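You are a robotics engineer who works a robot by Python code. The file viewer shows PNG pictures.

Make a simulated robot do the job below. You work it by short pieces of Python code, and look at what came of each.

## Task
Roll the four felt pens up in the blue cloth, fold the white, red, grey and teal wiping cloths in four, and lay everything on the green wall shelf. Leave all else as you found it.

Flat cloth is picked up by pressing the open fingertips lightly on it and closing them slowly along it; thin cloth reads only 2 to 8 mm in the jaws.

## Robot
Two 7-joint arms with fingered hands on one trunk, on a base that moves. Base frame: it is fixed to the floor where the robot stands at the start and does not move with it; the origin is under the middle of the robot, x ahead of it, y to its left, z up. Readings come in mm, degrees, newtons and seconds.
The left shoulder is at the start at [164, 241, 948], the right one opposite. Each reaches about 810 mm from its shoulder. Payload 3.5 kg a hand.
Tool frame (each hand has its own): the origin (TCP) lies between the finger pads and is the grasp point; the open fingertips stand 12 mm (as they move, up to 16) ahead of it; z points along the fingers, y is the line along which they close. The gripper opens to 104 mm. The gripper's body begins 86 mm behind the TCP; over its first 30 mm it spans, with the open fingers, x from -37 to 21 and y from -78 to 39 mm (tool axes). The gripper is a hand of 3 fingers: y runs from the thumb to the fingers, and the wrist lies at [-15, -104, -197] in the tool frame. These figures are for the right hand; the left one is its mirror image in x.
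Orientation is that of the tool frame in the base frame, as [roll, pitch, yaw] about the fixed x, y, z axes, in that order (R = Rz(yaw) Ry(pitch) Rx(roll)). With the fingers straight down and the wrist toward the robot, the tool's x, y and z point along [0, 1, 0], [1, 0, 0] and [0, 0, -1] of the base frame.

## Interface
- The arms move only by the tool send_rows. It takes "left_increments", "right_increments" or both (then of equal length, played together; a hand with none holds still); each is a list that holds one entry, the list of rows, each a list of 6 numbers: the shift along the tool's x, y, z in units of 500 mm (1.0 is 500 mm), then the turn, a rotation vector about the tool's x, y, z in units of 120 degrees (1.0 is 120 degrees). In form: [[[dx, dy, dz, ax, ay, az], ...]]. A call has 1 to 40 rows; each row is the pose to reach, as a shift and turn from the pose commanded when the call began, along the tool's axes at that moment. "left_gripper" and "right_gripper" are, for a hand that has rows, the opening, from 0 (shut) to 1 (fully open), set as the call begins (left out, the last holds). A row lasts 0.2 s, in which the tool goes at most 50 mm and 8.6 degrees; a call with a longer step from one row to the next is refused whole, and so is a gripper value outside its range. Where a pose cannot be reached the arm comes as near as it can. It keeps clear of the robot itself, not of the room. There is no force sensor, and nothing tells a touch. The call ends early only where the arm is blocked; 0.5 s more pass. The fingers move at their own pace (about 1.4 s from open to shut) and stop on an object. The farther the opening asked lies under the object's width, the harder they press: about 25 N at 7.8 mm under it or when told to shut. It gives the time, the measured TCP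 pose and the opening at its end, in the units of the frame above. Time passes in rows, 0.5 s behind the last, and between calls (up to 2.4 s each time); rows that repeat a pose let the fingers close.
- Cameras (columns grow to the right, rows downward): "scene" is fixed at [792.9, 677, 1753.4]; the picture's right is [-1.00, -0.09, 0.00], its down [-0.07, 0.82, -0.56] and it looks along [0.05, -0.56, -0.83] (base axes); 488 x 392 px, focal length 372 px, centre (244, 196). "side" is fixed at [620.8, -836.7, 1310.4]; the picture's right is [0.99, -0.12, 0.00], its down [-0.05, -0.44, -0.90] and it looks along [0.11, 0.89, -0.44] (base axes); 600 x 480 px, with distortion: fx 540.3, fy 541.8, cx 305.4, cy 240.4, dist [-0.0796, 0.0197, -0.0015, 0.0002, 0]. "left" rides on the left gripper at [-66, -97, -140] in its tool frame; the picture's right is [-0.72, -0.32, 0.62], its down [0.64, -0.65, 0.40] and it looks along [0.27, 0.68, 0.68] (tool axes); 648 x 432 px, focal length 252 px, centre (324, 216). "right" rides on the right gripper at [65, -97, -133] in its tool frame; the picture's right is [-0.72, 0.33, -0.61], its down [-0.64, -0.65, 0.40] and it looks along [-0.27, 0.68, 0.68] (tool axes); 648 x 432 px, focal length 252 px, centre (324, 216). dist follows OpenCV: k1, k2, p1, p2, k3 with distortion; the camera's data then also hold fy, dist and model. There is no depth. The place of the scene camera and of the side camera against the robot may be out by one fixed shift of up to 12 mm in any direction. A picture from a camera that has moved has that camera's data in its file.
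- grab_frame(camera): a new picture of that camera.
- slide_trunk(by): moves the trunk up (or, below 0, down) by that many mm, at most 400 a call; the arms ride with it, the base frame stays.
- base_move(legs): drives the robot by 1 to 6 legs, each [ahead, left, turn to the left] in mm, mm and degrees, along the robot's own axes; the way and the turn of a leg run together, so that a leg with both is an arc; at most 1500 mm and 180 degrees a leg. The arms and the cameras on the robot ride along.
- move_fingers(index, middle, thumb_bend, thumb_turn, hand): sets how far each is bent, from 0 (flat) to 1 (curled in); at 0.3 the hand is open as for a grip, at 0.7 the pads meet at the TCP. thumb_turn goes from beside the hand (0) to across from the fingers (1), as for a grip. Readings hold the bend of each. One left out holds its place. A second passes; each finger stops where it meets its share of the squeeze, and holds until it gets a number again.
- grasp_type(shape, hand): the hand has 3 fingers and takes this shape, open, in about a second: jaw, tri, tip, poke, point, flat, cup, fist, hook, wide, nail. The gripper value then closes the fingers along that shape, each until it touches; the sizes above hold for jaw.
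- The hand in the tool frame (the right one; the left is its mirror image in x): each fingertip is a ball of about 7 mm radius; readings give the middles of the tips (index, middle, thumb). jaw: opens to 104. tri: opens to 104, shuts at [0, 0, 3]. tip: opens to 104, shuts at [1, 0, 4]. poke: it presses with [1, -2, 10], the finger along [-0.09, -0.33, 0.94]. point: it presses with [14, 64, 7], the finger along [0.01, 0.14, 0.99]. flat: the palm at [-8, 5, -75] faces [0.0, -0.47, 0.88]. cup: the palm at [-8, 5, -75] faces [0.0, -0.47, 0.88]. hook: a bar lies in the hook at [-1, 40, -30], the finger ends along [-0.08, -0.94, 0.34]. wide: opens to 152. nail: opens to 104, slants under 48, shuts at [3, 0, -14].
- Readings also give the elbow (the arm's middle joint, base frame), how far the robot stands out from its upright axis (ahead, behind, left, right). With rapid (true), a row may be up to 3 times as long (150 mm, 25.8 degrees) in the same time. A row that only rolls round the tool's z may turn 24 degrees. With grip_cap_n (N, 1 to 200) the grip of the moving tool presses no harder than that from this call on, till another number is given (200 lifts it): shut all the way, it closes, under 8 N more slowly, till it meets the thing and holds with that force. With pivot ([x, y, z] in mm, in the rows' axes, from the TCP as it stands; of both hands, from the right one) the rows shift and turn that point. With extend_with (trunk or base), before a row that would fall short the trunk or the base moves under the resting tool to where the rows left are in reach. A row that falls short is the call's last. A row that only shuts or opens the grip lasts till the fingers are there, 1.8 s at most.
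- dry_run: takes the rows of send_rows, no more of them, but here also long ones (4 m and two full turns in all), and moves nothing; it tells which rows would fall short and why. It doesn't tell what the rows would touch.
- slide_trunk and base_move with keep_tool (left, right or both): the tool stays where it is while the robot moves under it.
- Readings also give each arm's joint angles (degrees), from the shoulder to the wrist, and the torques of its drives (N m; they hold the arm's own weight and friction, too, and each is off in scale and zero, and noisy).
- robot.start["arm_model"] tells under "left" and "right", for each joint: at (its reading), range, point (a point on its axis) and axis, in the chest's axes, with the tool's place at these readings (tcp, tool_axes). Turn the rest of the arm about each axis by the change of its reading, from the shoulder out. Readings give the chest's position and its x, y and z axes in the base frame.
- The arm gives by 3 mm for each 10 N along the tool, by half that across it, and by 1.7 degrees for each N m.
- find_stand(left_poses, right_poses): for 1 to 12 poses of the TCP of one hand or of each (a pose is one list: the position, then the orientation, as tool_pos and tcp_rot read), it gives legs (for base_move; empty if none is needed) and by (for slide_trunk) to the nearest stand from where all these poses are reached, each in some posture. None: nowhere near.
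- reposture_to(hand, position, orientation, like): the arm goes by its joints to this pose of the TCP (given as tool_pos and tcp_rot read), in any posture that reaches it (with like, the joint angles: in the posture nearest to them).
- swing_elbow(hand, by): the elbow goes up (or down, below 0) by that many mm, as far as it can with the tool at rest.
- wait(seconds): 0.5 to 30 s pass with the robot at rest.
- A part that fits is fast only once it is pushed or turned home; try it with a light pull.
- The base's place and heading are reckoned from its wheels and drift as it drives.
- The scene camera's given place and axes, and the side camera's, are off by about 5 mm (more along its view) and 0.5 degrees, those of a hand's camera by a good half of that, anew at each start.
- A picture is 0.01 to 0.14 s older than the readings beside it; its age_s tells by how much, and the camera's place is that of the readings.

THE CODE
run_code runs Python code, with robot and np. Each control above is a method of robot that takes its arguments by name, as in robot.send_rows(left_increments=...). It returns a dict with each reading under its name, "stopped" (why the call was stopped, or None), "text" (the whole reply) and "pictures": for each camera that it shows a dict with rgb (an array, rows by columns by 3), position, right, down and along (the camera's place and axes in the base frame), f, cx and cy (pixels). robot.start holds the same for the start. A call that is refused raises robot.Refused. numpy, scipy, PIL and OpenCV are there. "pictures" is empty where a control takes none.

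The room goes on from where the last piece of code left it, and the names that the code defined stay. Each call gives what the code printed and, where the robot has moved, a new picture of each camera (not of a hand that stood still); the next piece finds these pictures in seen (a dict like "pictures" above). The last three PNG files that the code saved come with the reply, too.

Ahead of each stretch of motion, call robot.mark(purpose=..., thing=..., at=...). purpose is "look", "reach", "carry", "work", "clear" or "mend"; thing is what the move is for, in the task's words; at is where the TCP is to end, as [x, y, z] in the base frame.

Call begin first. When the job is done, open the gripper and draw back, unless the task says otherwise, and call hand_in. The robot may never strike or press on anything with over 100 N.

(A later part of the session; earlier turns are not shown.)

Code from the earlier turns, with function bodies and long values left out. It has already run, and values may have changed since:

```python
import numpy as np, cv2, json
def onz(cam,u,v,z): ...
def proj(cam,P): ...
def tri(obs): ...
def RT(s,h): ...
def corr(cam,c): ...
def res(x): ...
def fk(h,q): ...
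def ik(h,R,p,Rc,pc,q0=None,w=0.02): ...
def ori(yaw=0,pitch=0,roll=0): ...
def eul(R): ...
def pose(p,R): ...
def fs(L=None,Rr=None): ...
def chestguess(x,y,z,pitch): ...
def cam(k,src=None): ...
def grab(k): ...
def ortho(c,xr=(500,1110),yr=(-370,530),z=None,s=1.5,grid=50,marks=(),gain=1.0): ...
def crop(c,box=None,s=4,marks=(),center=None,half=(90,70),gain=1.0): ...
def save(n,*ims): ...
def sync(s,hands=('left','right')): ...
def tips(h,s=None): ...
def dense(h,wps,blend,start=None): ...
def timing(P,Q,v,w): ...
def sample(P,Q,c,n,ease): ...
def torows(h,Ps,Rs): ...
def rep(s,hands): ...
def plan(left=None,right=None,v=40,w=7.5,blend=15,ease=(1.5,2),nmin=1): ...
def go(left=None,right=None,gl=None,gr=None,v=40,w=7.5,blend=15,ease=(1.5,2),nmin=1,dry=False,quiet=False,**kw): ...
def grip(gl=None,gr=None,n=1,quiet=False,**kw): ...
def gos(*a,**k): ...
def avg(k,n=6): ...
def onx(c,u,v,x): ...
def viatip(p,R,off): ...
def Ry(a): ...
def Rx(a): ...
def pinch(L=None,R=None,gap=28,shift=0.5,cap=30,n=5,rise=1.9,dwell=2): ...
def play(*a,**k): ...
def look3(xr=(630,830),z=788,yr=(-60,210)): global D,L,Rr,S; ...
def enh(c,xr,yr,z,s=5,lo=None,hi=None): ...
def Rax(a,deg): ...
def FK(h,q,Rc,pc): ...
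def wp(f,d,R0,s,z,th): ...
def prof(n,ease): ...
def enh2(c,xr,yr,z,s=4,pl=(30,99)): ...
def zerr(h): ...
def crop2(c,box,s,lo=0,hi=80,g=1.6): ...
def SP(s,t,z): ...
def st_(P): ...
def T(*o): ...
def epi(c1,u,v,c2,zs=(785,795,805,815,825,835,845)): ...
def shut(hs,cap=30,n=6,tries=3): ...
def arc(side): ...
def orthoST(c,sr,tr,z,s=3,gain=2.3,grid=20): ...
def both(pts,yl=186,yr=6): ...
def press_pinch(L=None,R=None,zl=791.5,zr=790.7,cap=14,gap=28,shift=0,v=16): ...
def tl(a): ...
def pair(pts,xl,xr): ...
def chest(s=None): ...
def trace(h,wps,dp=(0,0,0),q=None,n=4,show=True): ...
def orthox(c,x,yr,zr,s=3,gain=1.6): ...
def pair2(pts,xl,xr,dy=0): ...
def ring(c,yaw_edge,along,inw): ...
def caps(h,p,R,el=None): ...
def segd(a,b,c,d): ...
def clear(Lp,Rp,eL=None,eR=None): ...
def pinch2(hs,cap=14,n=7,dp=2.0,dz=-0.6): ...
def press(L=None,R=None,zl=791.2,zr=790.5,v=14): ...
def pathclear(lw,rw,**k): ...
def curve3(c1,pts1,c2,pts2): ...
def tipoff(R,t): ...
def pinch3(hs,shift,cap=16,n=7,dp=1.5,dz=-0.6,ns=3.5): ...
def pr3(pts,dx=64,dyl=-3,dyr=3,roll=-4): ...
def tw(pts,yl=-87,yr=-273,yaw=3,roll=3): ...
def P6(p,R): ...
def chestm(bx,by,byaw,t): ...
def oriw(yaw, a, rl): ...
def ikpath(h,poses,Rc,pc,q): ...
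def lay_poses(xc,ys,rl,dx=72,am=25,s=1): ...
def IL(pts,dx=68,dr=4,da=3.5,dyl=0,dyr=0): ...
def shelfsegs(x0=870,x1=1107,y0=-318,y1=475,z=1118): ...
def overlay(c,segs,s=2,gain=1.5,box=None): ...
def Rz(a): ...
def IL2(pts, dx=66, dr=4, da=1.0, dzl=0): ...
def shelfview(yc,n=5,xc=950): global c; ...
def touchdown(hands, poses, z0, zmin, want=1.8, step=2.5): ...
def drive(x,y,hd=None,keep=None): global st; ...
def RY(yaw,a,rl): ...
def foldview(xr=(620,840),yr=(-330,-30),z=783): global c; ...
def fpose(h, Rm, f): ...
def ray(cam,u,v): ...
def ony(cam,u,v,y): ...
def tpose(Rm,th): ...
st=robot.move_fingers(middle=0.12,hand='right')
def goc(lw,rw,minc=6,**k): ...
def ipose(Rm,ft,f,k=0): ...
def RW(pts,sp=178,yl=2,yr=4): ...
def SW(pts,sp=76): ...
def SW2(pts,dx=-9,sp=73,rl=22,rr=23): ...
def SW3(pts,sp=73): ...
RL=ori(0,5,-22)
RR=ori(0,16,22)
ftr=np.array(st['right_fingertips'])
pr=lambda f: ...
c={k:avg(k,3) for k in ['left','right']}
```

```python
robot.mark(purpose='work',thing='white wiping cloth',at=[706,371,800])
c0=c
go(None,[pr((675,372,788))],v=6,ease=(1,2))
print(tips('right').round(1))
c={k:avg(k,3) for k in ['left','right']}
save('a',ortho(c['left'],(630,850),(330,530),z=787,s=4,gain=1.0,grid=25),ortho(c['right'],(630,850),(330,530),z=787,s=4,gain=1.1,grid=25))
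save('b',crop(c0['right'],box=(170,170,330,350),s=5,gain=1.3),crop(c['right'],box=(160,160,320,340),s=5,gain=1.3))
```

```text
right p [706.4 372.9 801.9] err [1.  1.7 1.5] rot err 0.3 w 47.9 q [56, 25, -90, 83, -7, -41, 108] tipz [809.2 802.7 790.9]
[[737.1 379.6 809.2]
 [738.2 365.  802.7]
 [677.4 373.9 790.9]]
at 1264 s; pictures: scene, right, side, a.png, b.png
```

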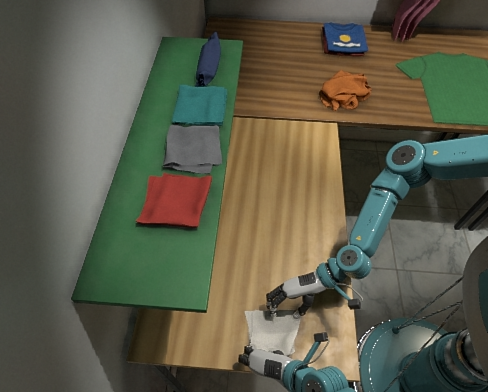

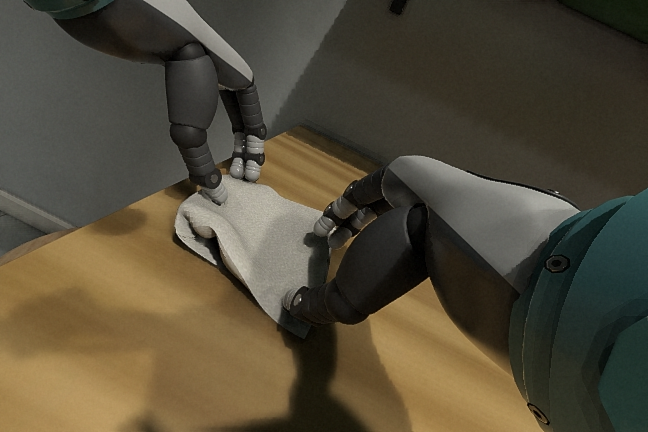

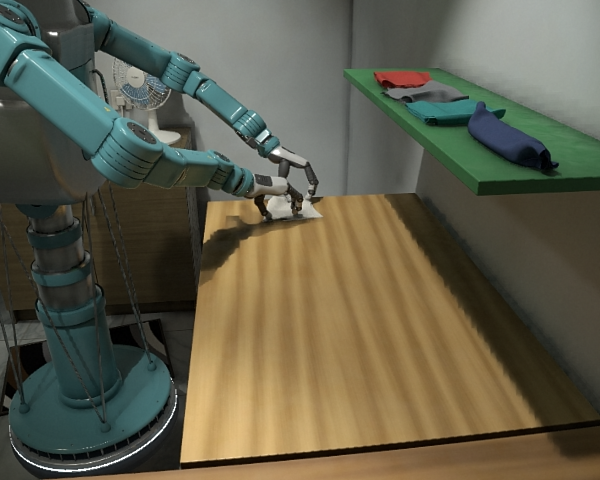

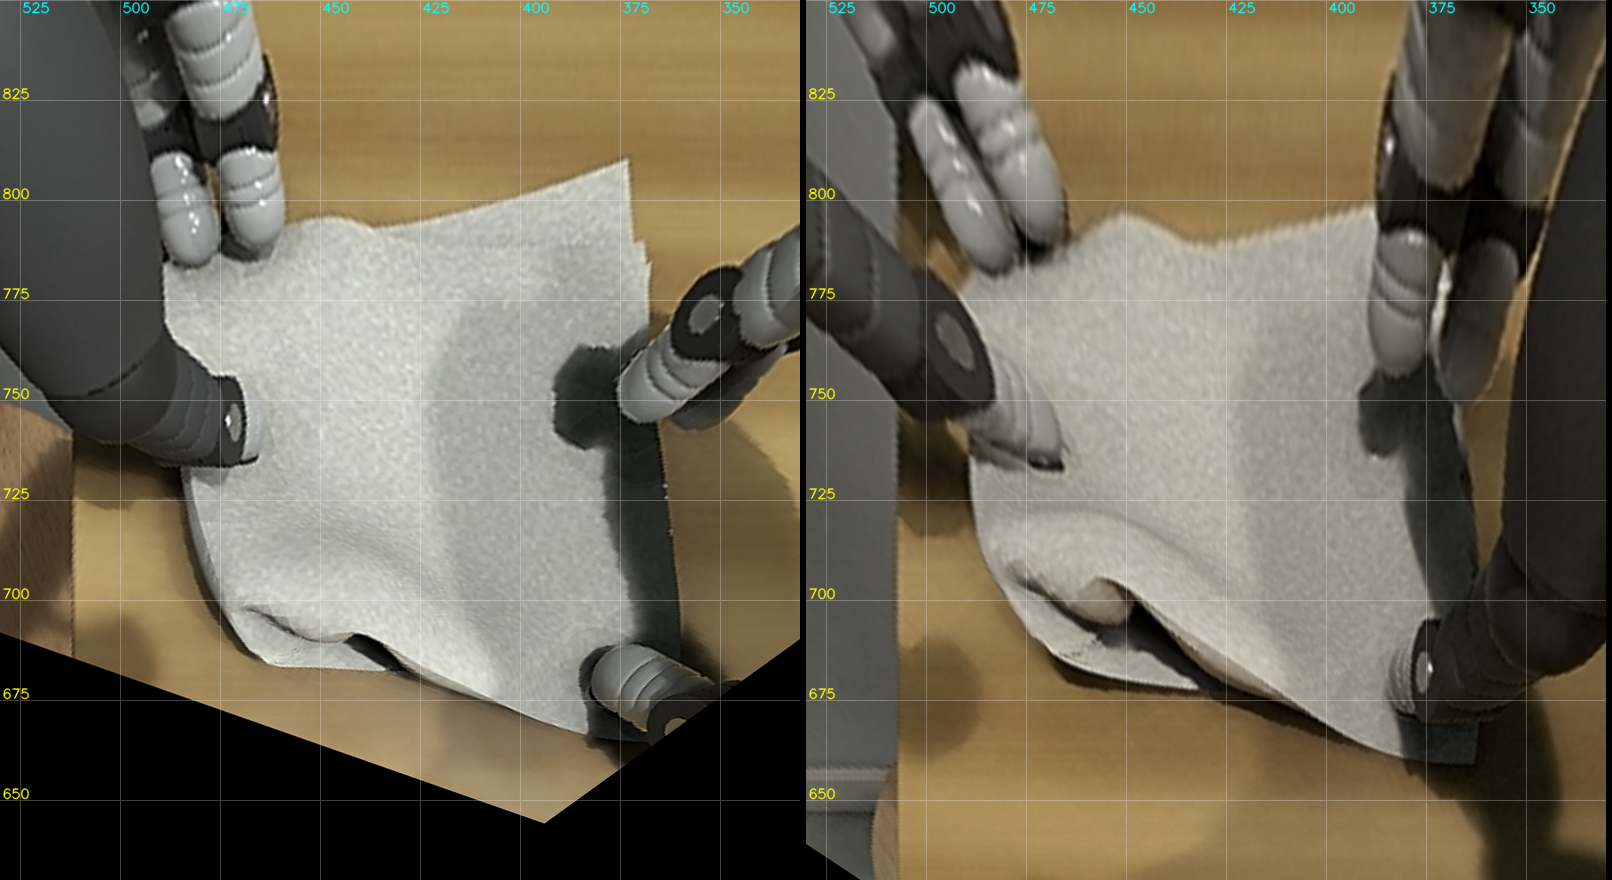

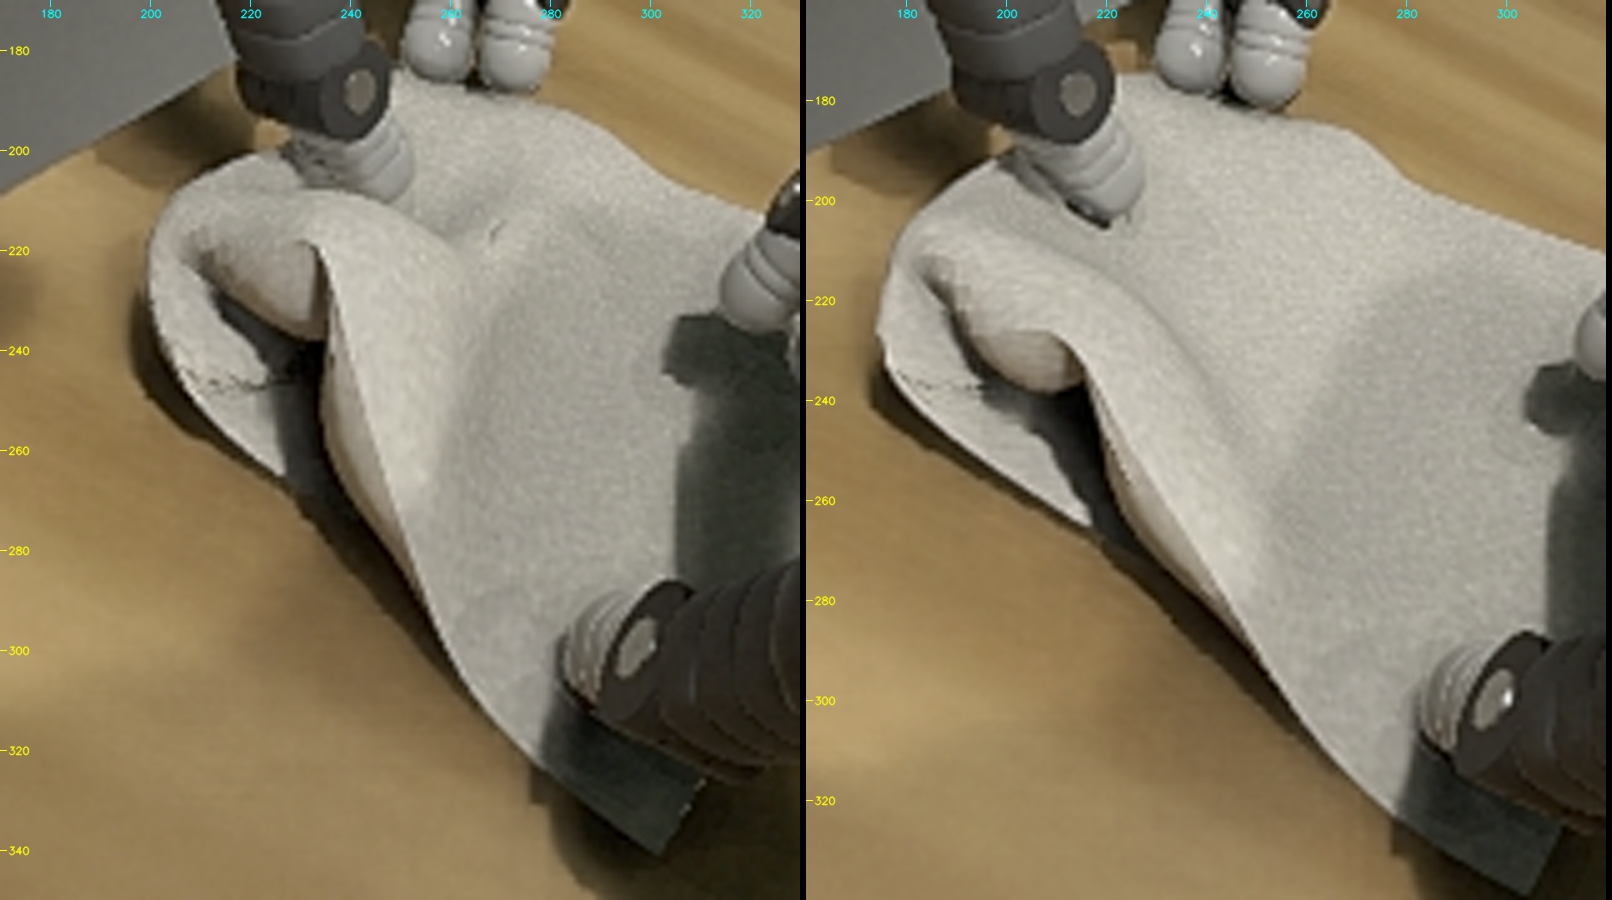

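```python
RR2=ori(0,4.3,22)
go(None,[pr((677,365,788))],v=6,ease=(1,1),quiet=True)
robot.mark(purpose='reach',thing='white wiping cloth',at=[744,392,795])
goc(None,[pr((678,365,806)),((735,385,822),ori(0,8,22)),((744,392,808),RR2)],v=14,ease=(1,3),quiet=True)
c={k:avg(k,3) for k in ['left','right']}
save('a',ortho(c['left'],(630,850),(330,530),z=787,s=4,gain=1.0,grid=25),ortho(c['right'],(630,850),(330,530),z=787,s=4,gain=1.1,grid=25))
print(tips('left').round(1),tips('right').round(1))
```

```text
clear (22, 'cam', 'cam', 5)
[[785.5 466.6 798. ]
 [786.5 482.2 792.3]
 [739.4 472.1 793.1]] [[776.7 398.7 808.9]
 [776.5 384.1 802.3]
 [714.6 393.2 802.7]]
at 1267 s; pictures: scene, right, side, a.png
```

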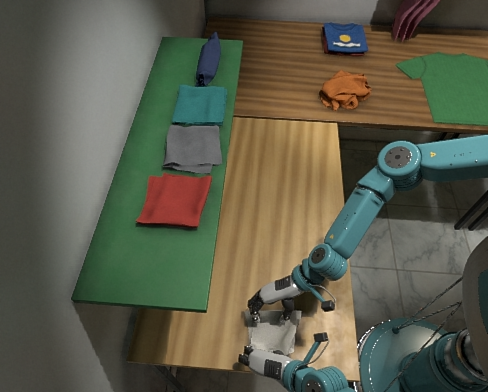

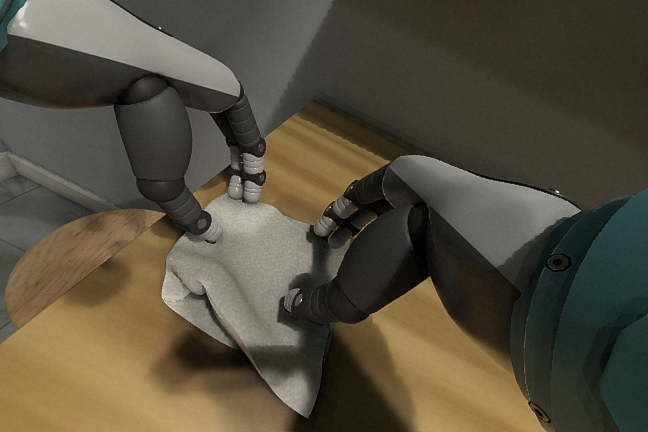

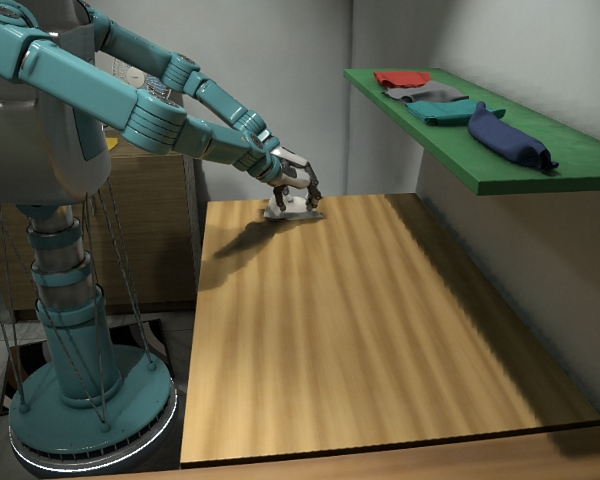

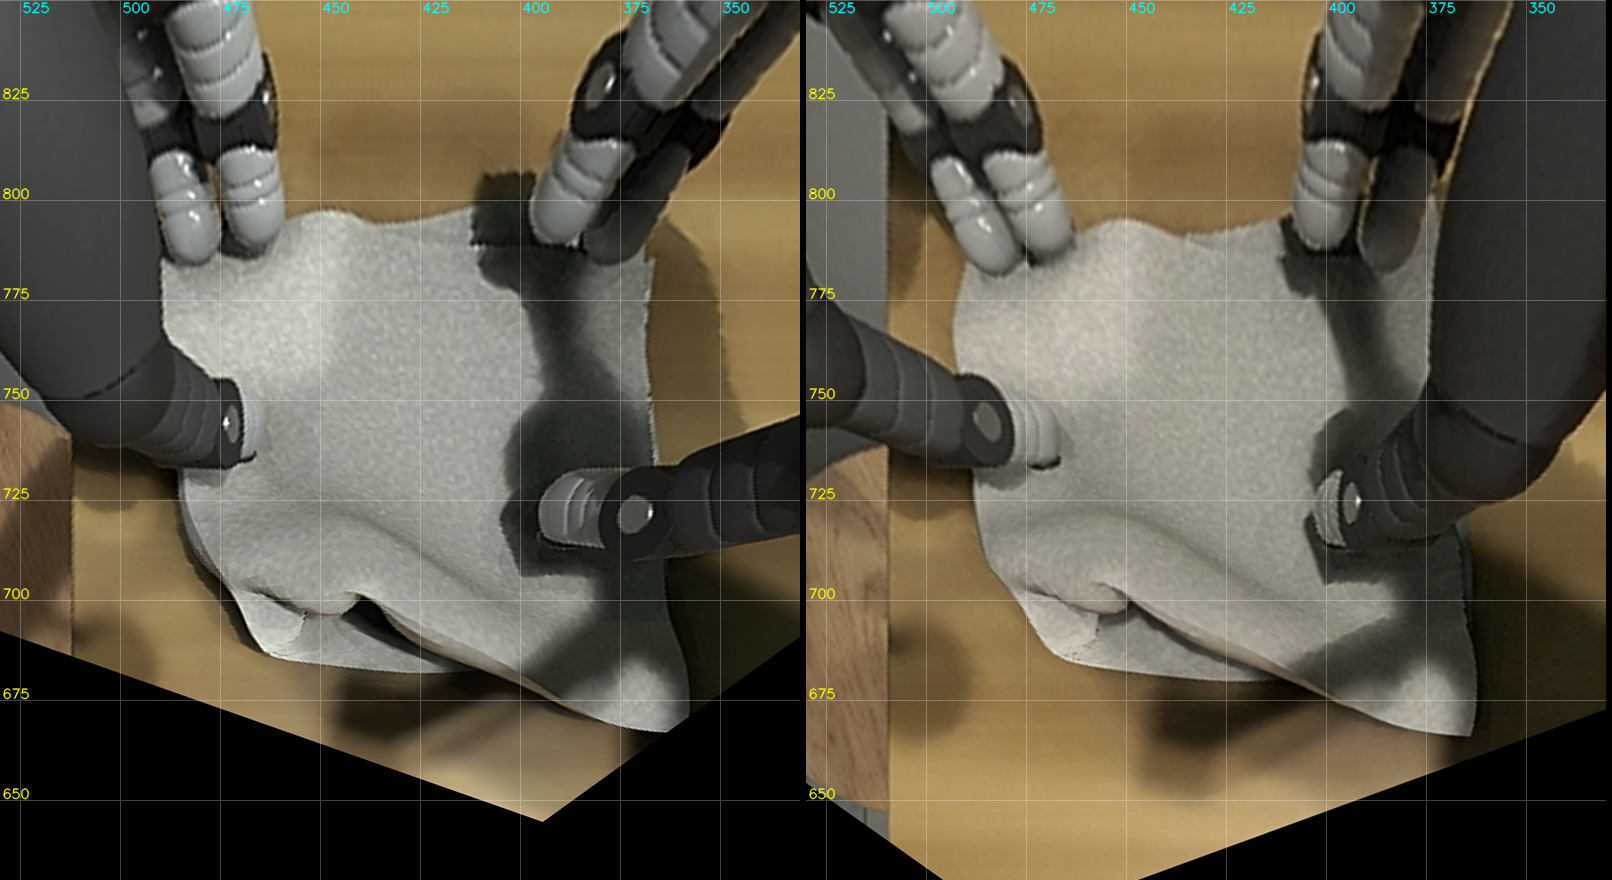

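```python
go(None,[((744,392,795),RR2)],v=5,ease=(1,2),quiet=True)
print(zerr('left'),zerr('right'))
robot.mark(purpose='carry',thing='white wiping cloth',at=[556,440,796])
goc([((740,470,795.7),RL),((556,440,795.7),RL)],[((722,388,795),RR2),((541,358,795),RR2)],v=18,ease=(1.5,3))
c={k:avg(k,3) for k in ['scene','side','left','right']}
save('a',ortho(c['left'],(440,640),(290,490),z=787,s=4,gain=1.1,grid=25),ortho(c['right'],(440,640),(290,490),z=787,s=4,gain=1.2,grid=25))
save('b',crop(c['side'],center=(530,390,790),half=(50,40),s=9,gain=1.2))
print(tips('left').round(1),tips('right').round(1))
```

```text
2.7999999999999545 2.2000000000000455
clear (22, 'cam', 'cam', 0)
left p [557.  440.  797.6] err [ 1.  -0.   1.9] rot err 0.4 w 25.2 q [44, 35, -87, 112, -5, -60, 103] tipz [798.3 791.2 793.4]
right p [543.  359.1 796.8] err [2.  1.1 1.8] rot err 0.4 w 48.4 q [51, 36, -98, 115, -6, -61, 111] tipz [798.  791.4 791.7]
[[574.9 432.9 798.3]
 [576.7 448.7 791.2]
 [536.7 438.9 793.4]] [[574.5 365.7 798. ]
 [574.4 351.1 791.4]
 [512.4 360.2 791.7]]
at 1272 s; pictures: scene, right, left, side, a.png, b.png
```

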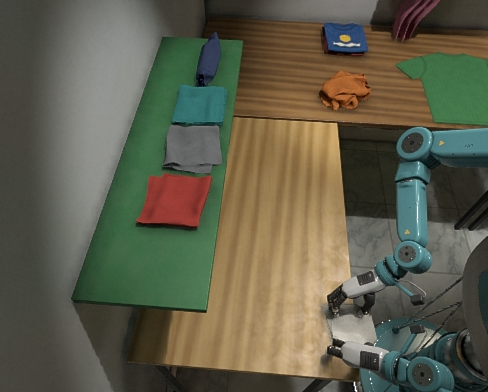

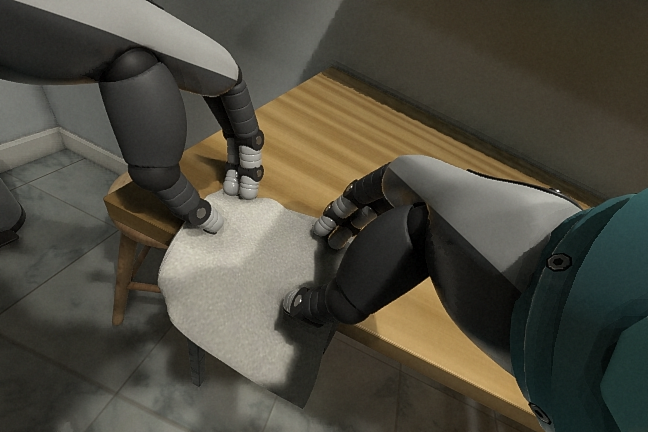

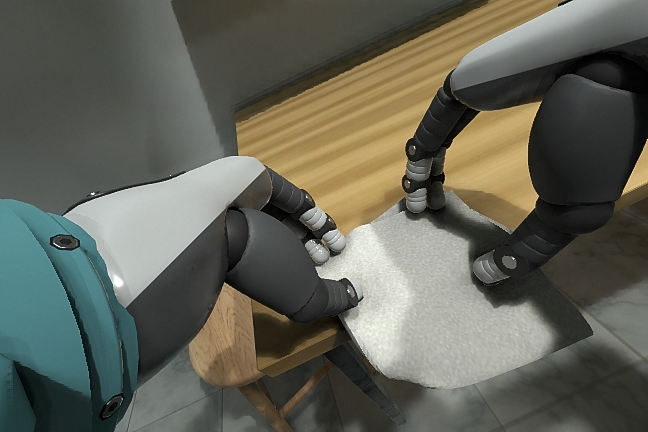

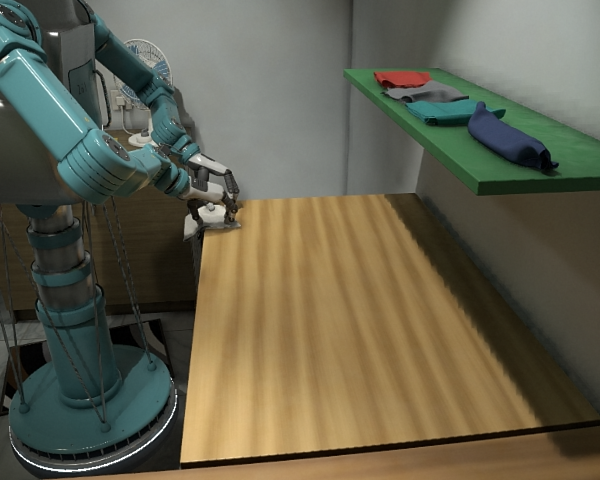

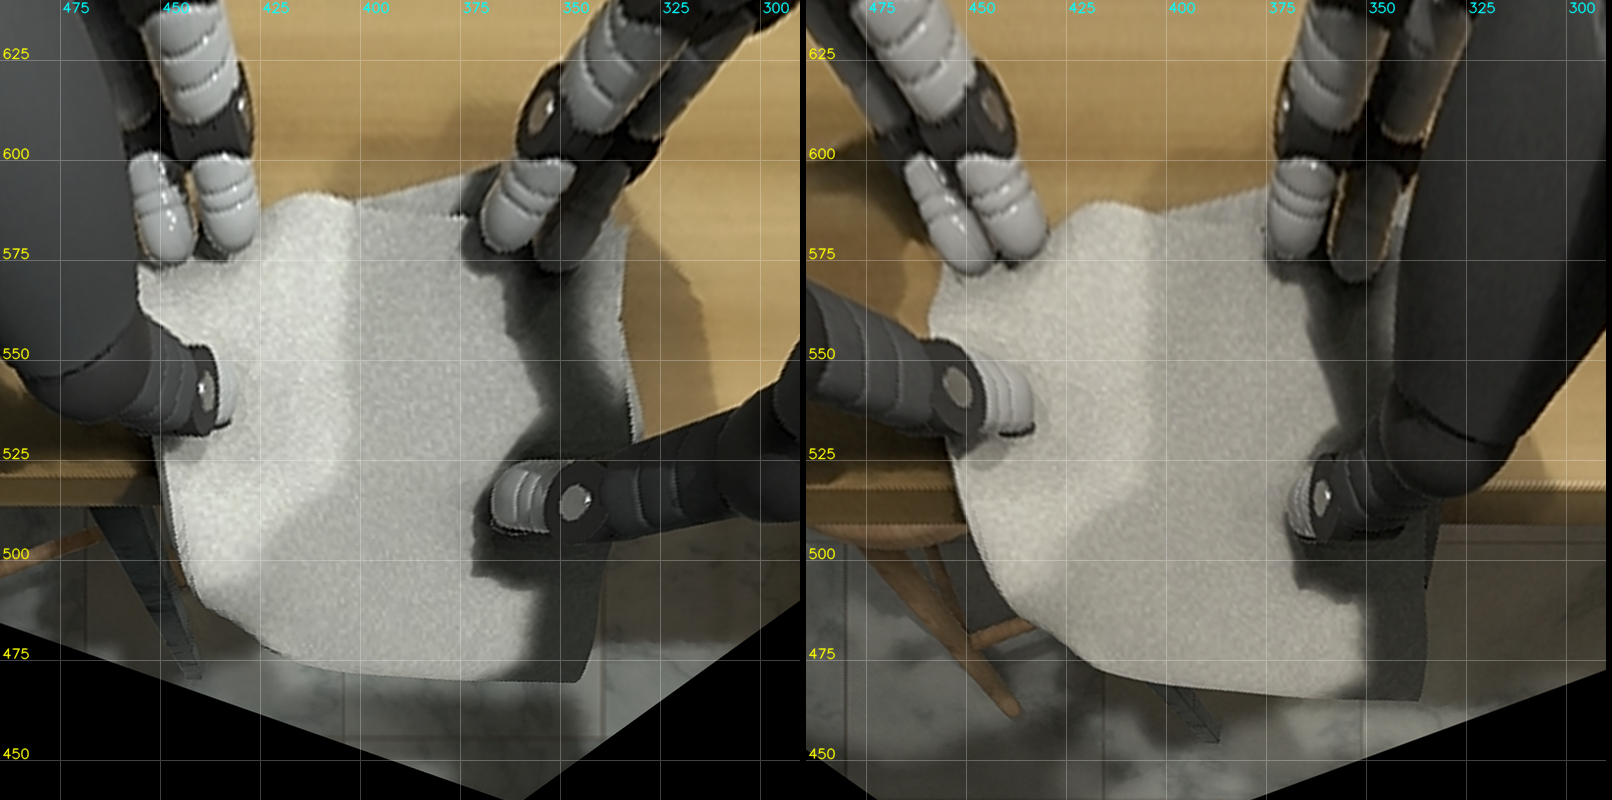

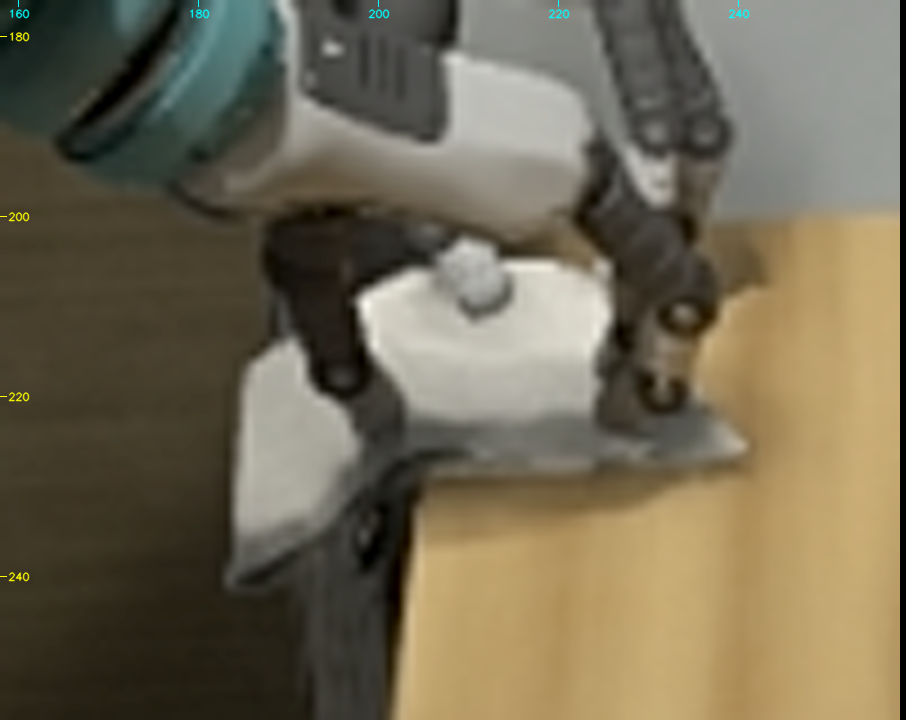

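```python
robot.mark(purpose='reach',thing='white wiping cloth',at=[505,421,773])
goc([((553,441,815),ori(0,7,-22))],None,v=20,quiet=True,ease=(1,1))
lw=[((540,440,835),ori(0,14,-23)),((488,436,832),ori(0,35,-24)),((458,430,788),ori(0,58,-24)),((466,424,770),ori(0,76,-23)),((505,421,772),ori(0,82,-23))]
goc(lw,None,gl=80,v=25,ease=(1,3))
c={k:avg(k,3) for k in ['side','left','right']}
save('a',crop(c['left'],box=(230,130,560,400),s=3,gain=1.6),crop(c['right'],box=(60,100,380,420),s=2.6,gain=1.4))
save('b',crop(c['side'],center=(520,390,780),half=(40,35),s=11,gain=1.3))
print(tips('left').round(1),tips('right').round(1),zerr('right'))
```

```text
clear (24, 'cam', 'cam', 0)
clear (23, 'cam', 'cam', 0)
left p [504.8 420.9 772.5] err [-0.2 -0.1  0.5] rot err 0.1 w 79.8 q [20, 5, -100, 38, -106, -99, 155] tipz [819.1 817.9 724.5]
[[514.1 413.7 819.1]
 [519.1 429.8 817.9]
 [501.8 420.3 724.5]] [[574.  365.6 797.9]
 [573.9 351.  791.3]
 [511.9 359.9 791.7]] 1.7999999999999545
at 1276 s; pictures: scene, left, side, a.png, b.png
```

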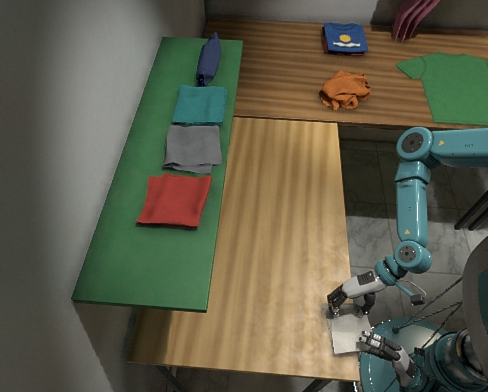

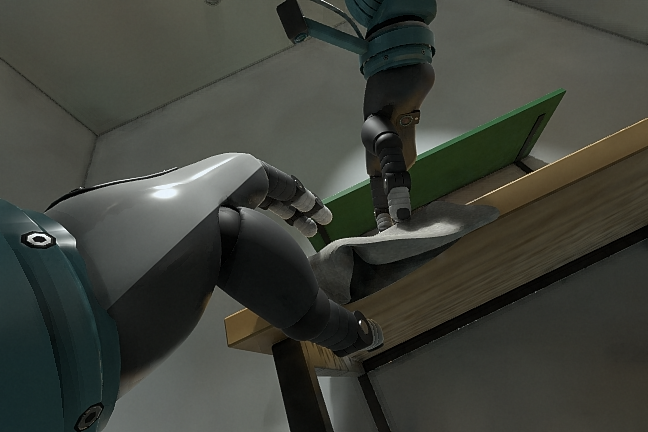

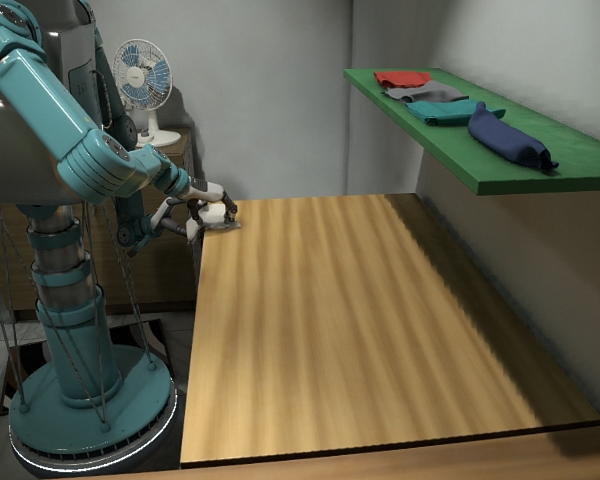

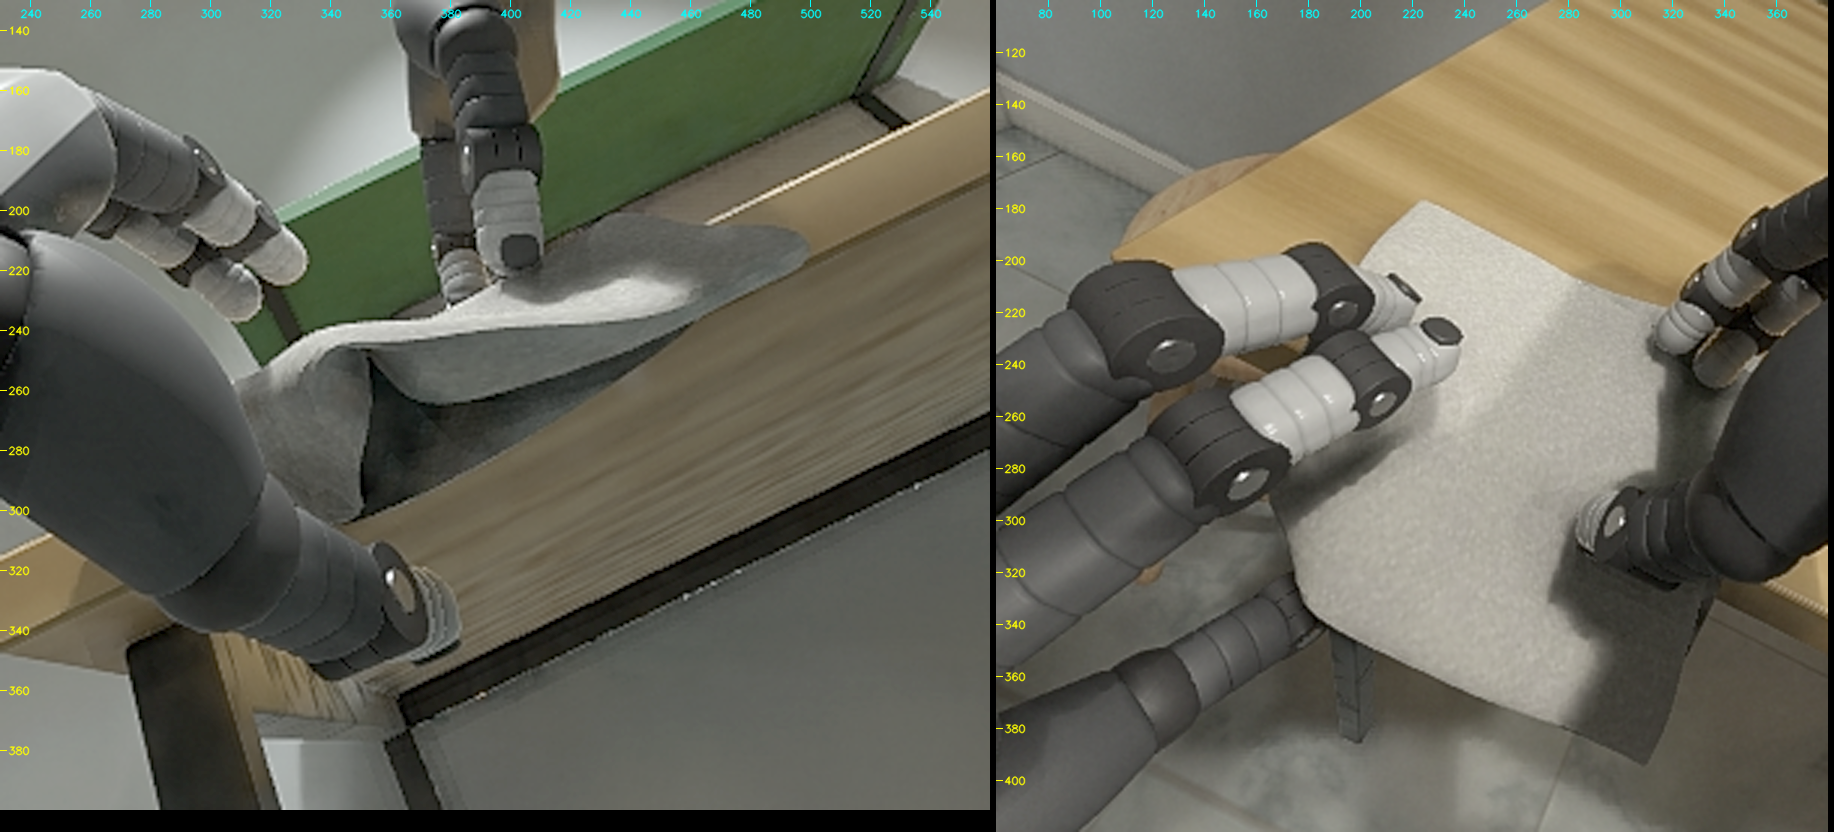

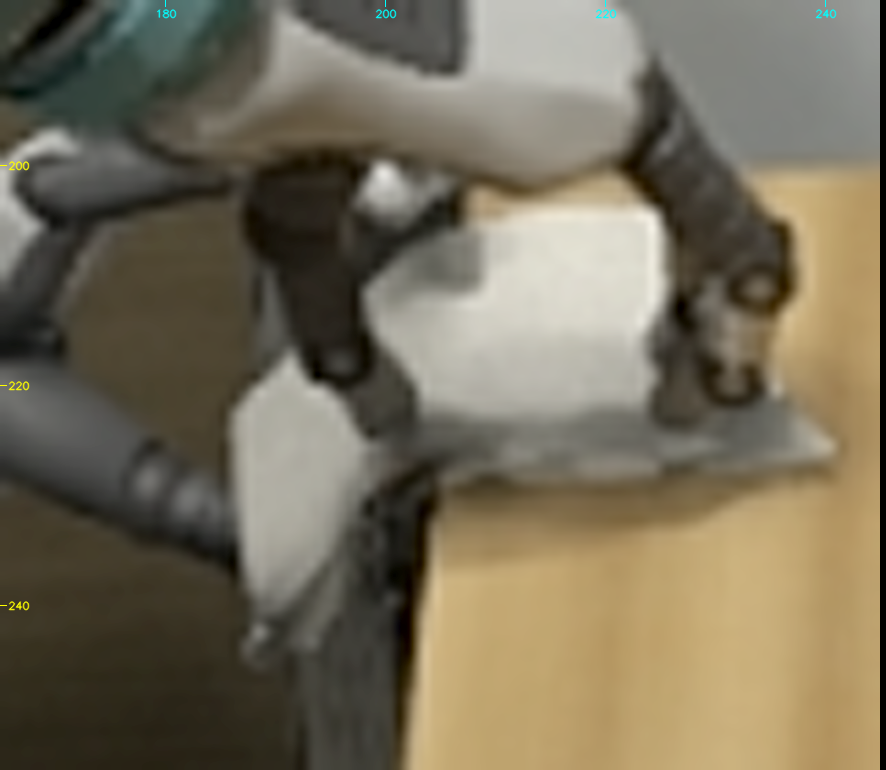

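```python
print(c['left']['position'])
for u,v in [(520,174.3),(480,195.5),(240,311.5)]: print('face',onz(c['left'],u,v,780.5))
for u,v in [(350,303),(400,276),(440,252),(460,239)]:
    o,d=ray(c['left'],u,v); print((u,v),[(o+d*(x-o[0])/d[0]).round(0) for x in (490,500,510,521)])
for u,v in [(520,209),(240,340)]:
    o,d=ray(c['left'],u,v); print('bottom',(o+d*(520-o[0])/d[0]).round(0))
s_=avg('side',12)
save('a',crop(s_,box=(175,205,225,260),s=16,gain=2.0,marks=[(520,330,780.5),(520,330,756),(500,332,746),(510,332,750)]),crop(c['left'],box=(300,200,510,350),s=5,gain=2.2))
```

```text
[346.3 415.  703.7]
face [514.7 270.4 780.5]
face [518.1 301.9 780.5]
face [520.6 498.4 780.5]
(350, 303) [array([490., 421., 743.]), array([500., 421., 746.]), array([510., 422., 749.]), array([521., 422., 752.])]
(400, 276) [array([490., 389., 745.]), array([500., 387., 748.]), array([510., 385., 751.]), array([521., 383., 754.])]
(440, 252) [array([490., 362., 747.]), array([500., 359., 750.]), array([510., 355., 753.]), array([521., 351., 757.])]
(460, 239) [array([490., 348., 749.]), array([500., 344., 752.]), array([510., 339., 755.]), array([521., 334., 759.])]
bottom [520. 287. 759.]
bottom [520. 502. 761.]
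at 1276 s; pictures: a.png
```

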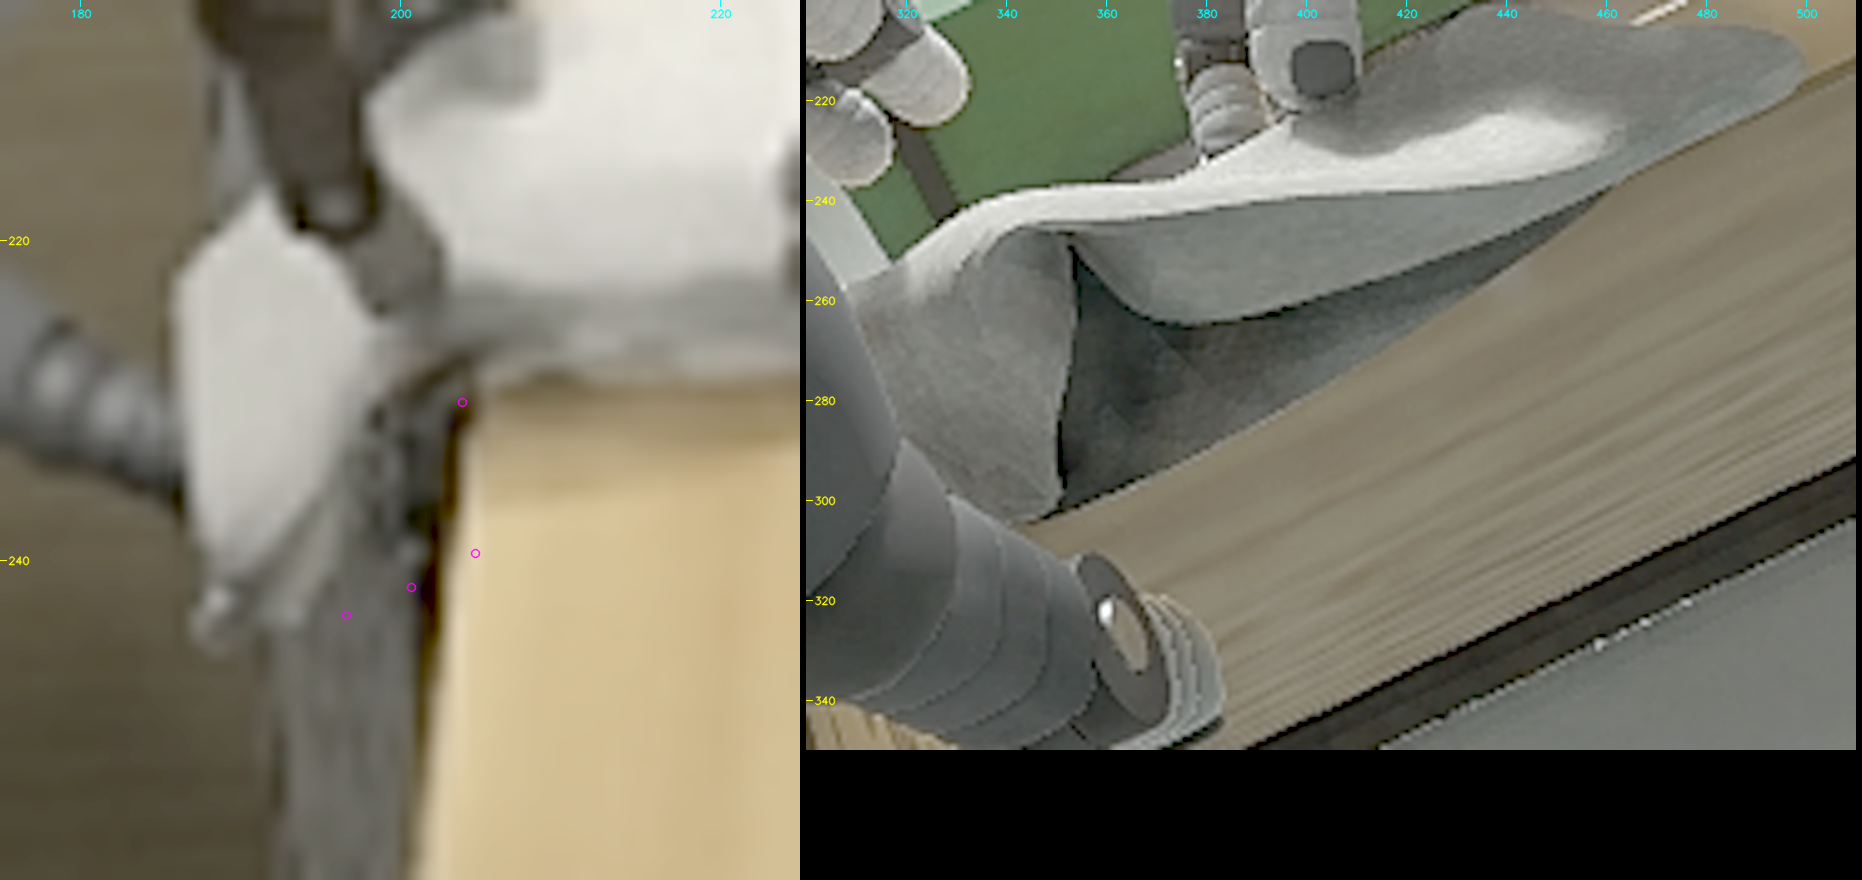

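```python
gos([((509.5,420,774),ori(0,87,-23))],None,v=8,quiet=True,ease=(1,1))
print(tips('left').round(1))
gos([((508,420,786),ori(0,87,-23))],None,gl=46,v=4,nmin=3)
print(tips('left').round(1))
c={k:avg(k,4) for k in ['side','left','right']}
save('a',crop(c['side'],box=(175,205,225,260),s=14,gain=2.0),crop(c['left'],box=(290,180,510,350),s=4.6,gain=2.2))
save('b',crop(c['right'],box=(100,180,340,420),s=3.4,gain=1.4))
```

```text
[[514.5 413.2 821.5]
 [519.5 429.2 820.8]
 [510.  419.9 726.3]]
left p [507.2 421.1 786. ] err [-0.8  1.1  0. ] rot err 0.6 w 45.4 q [21, 4, -100, 36, -108, -102, 154] tipz [814.9 813.7 755.1]
[[510.4 413.8 814.9]
 [517.2 429.9 813.7]
 [507.8 419.1 755.1]]
at 1278 s; pictures: scene, left, side, a.png, b.png
```

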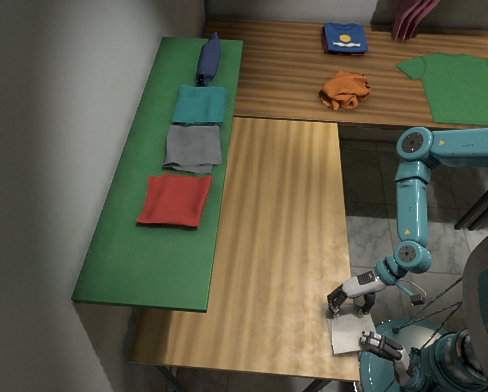

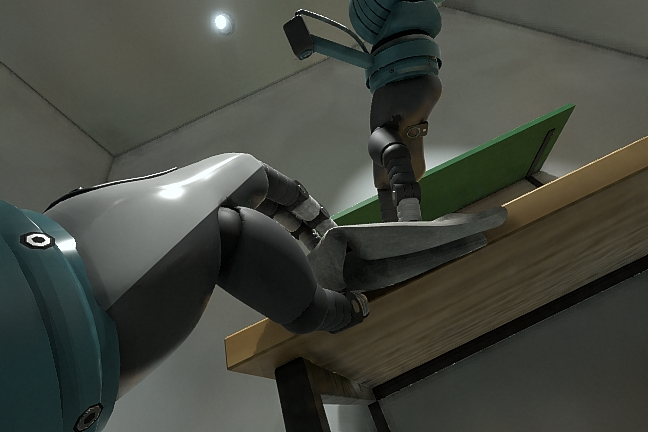

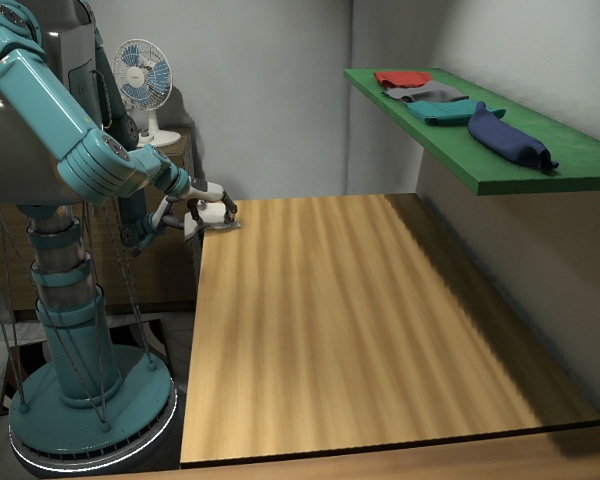

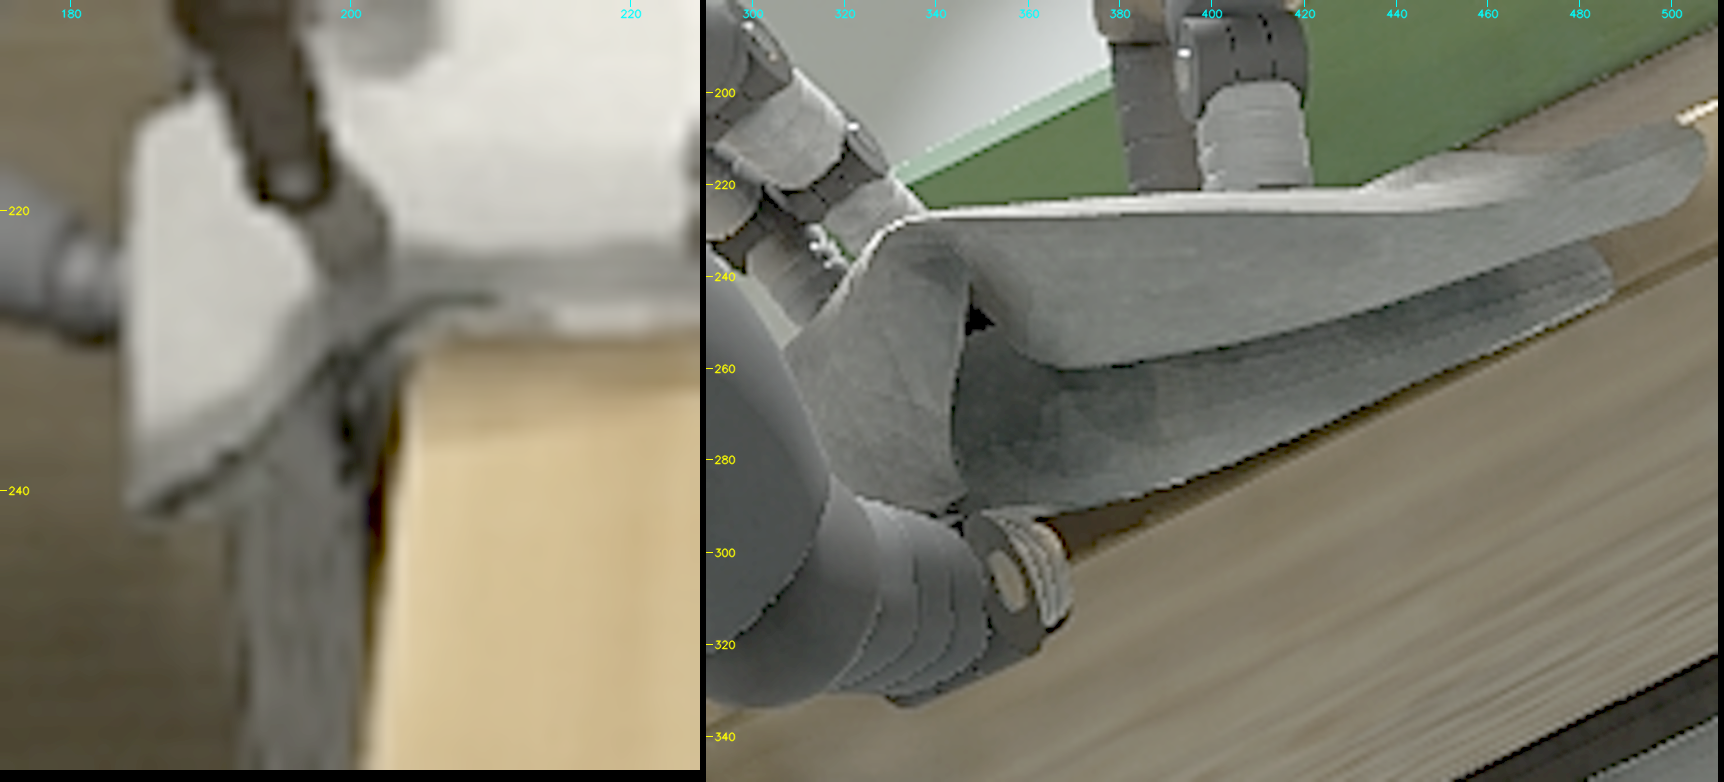

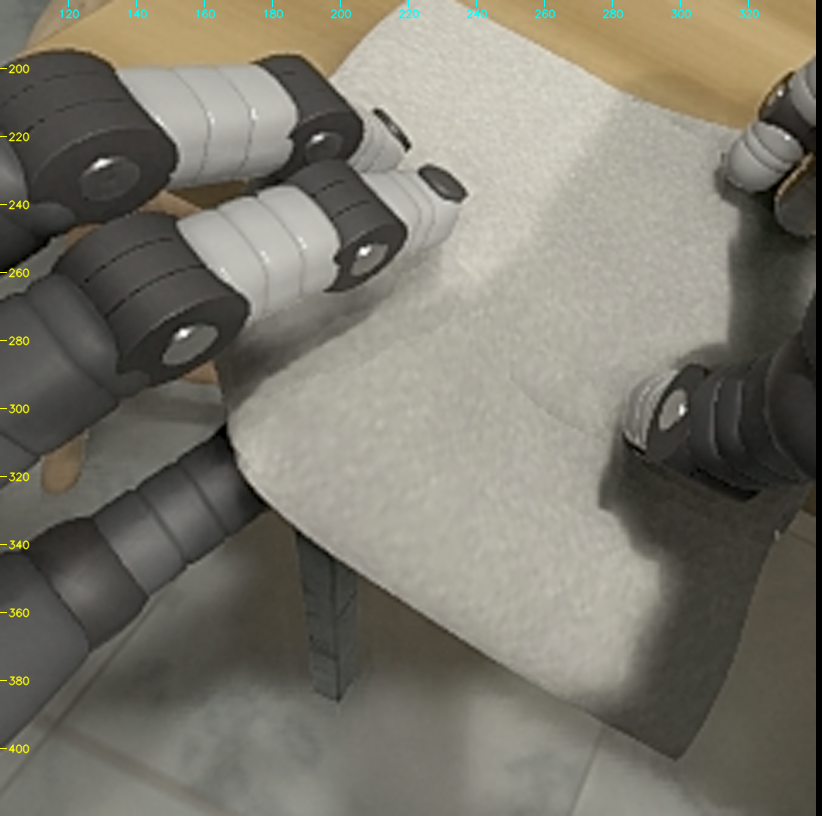

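```python
for u,v in [(345,292),(365,292),(400,285)]:
    print([onz(c['left'],u,v,z).round(0) for z in (758,762)])
gos([((504,420,787),ori(0,85,-23))],None,gl=24,v=3,nmin=3)
print(tips('left').round(1))
c={k:avg(k,4) for k in ['side','left','right']}
save('a',crop(c['side'],box=(175,205,225,260),s=14,gain=2.0),crop(c['left'],box=(290,180,510,350),s=4.6,gain=2.2))
save('b',crop(c['right'],box=(100,180,340,420),s=3.4,gain=1.4))
```

```text
[array([483., 421., 758.]), array([493., 421., 762.])]
[array([495., 411., 758.]), array([506., 410., 762.])]
[array([510., 389., 758.]), array([522., 387., 762.])]
left p [503.6 420.6 786.8] err [-0.4  0.6 -0.2] rot err 0.3 w 28.0 q [21, 6, -101, 42, -108, -101, 152] tipz [805.7 806.2 767.2]
[[505.5 413.1 805.7]
 [512.2 429.9 806.2]
 [503.8 419.6 767.2]]
at 1279 s; pictures: scene, left, side, a.png, b.png
```

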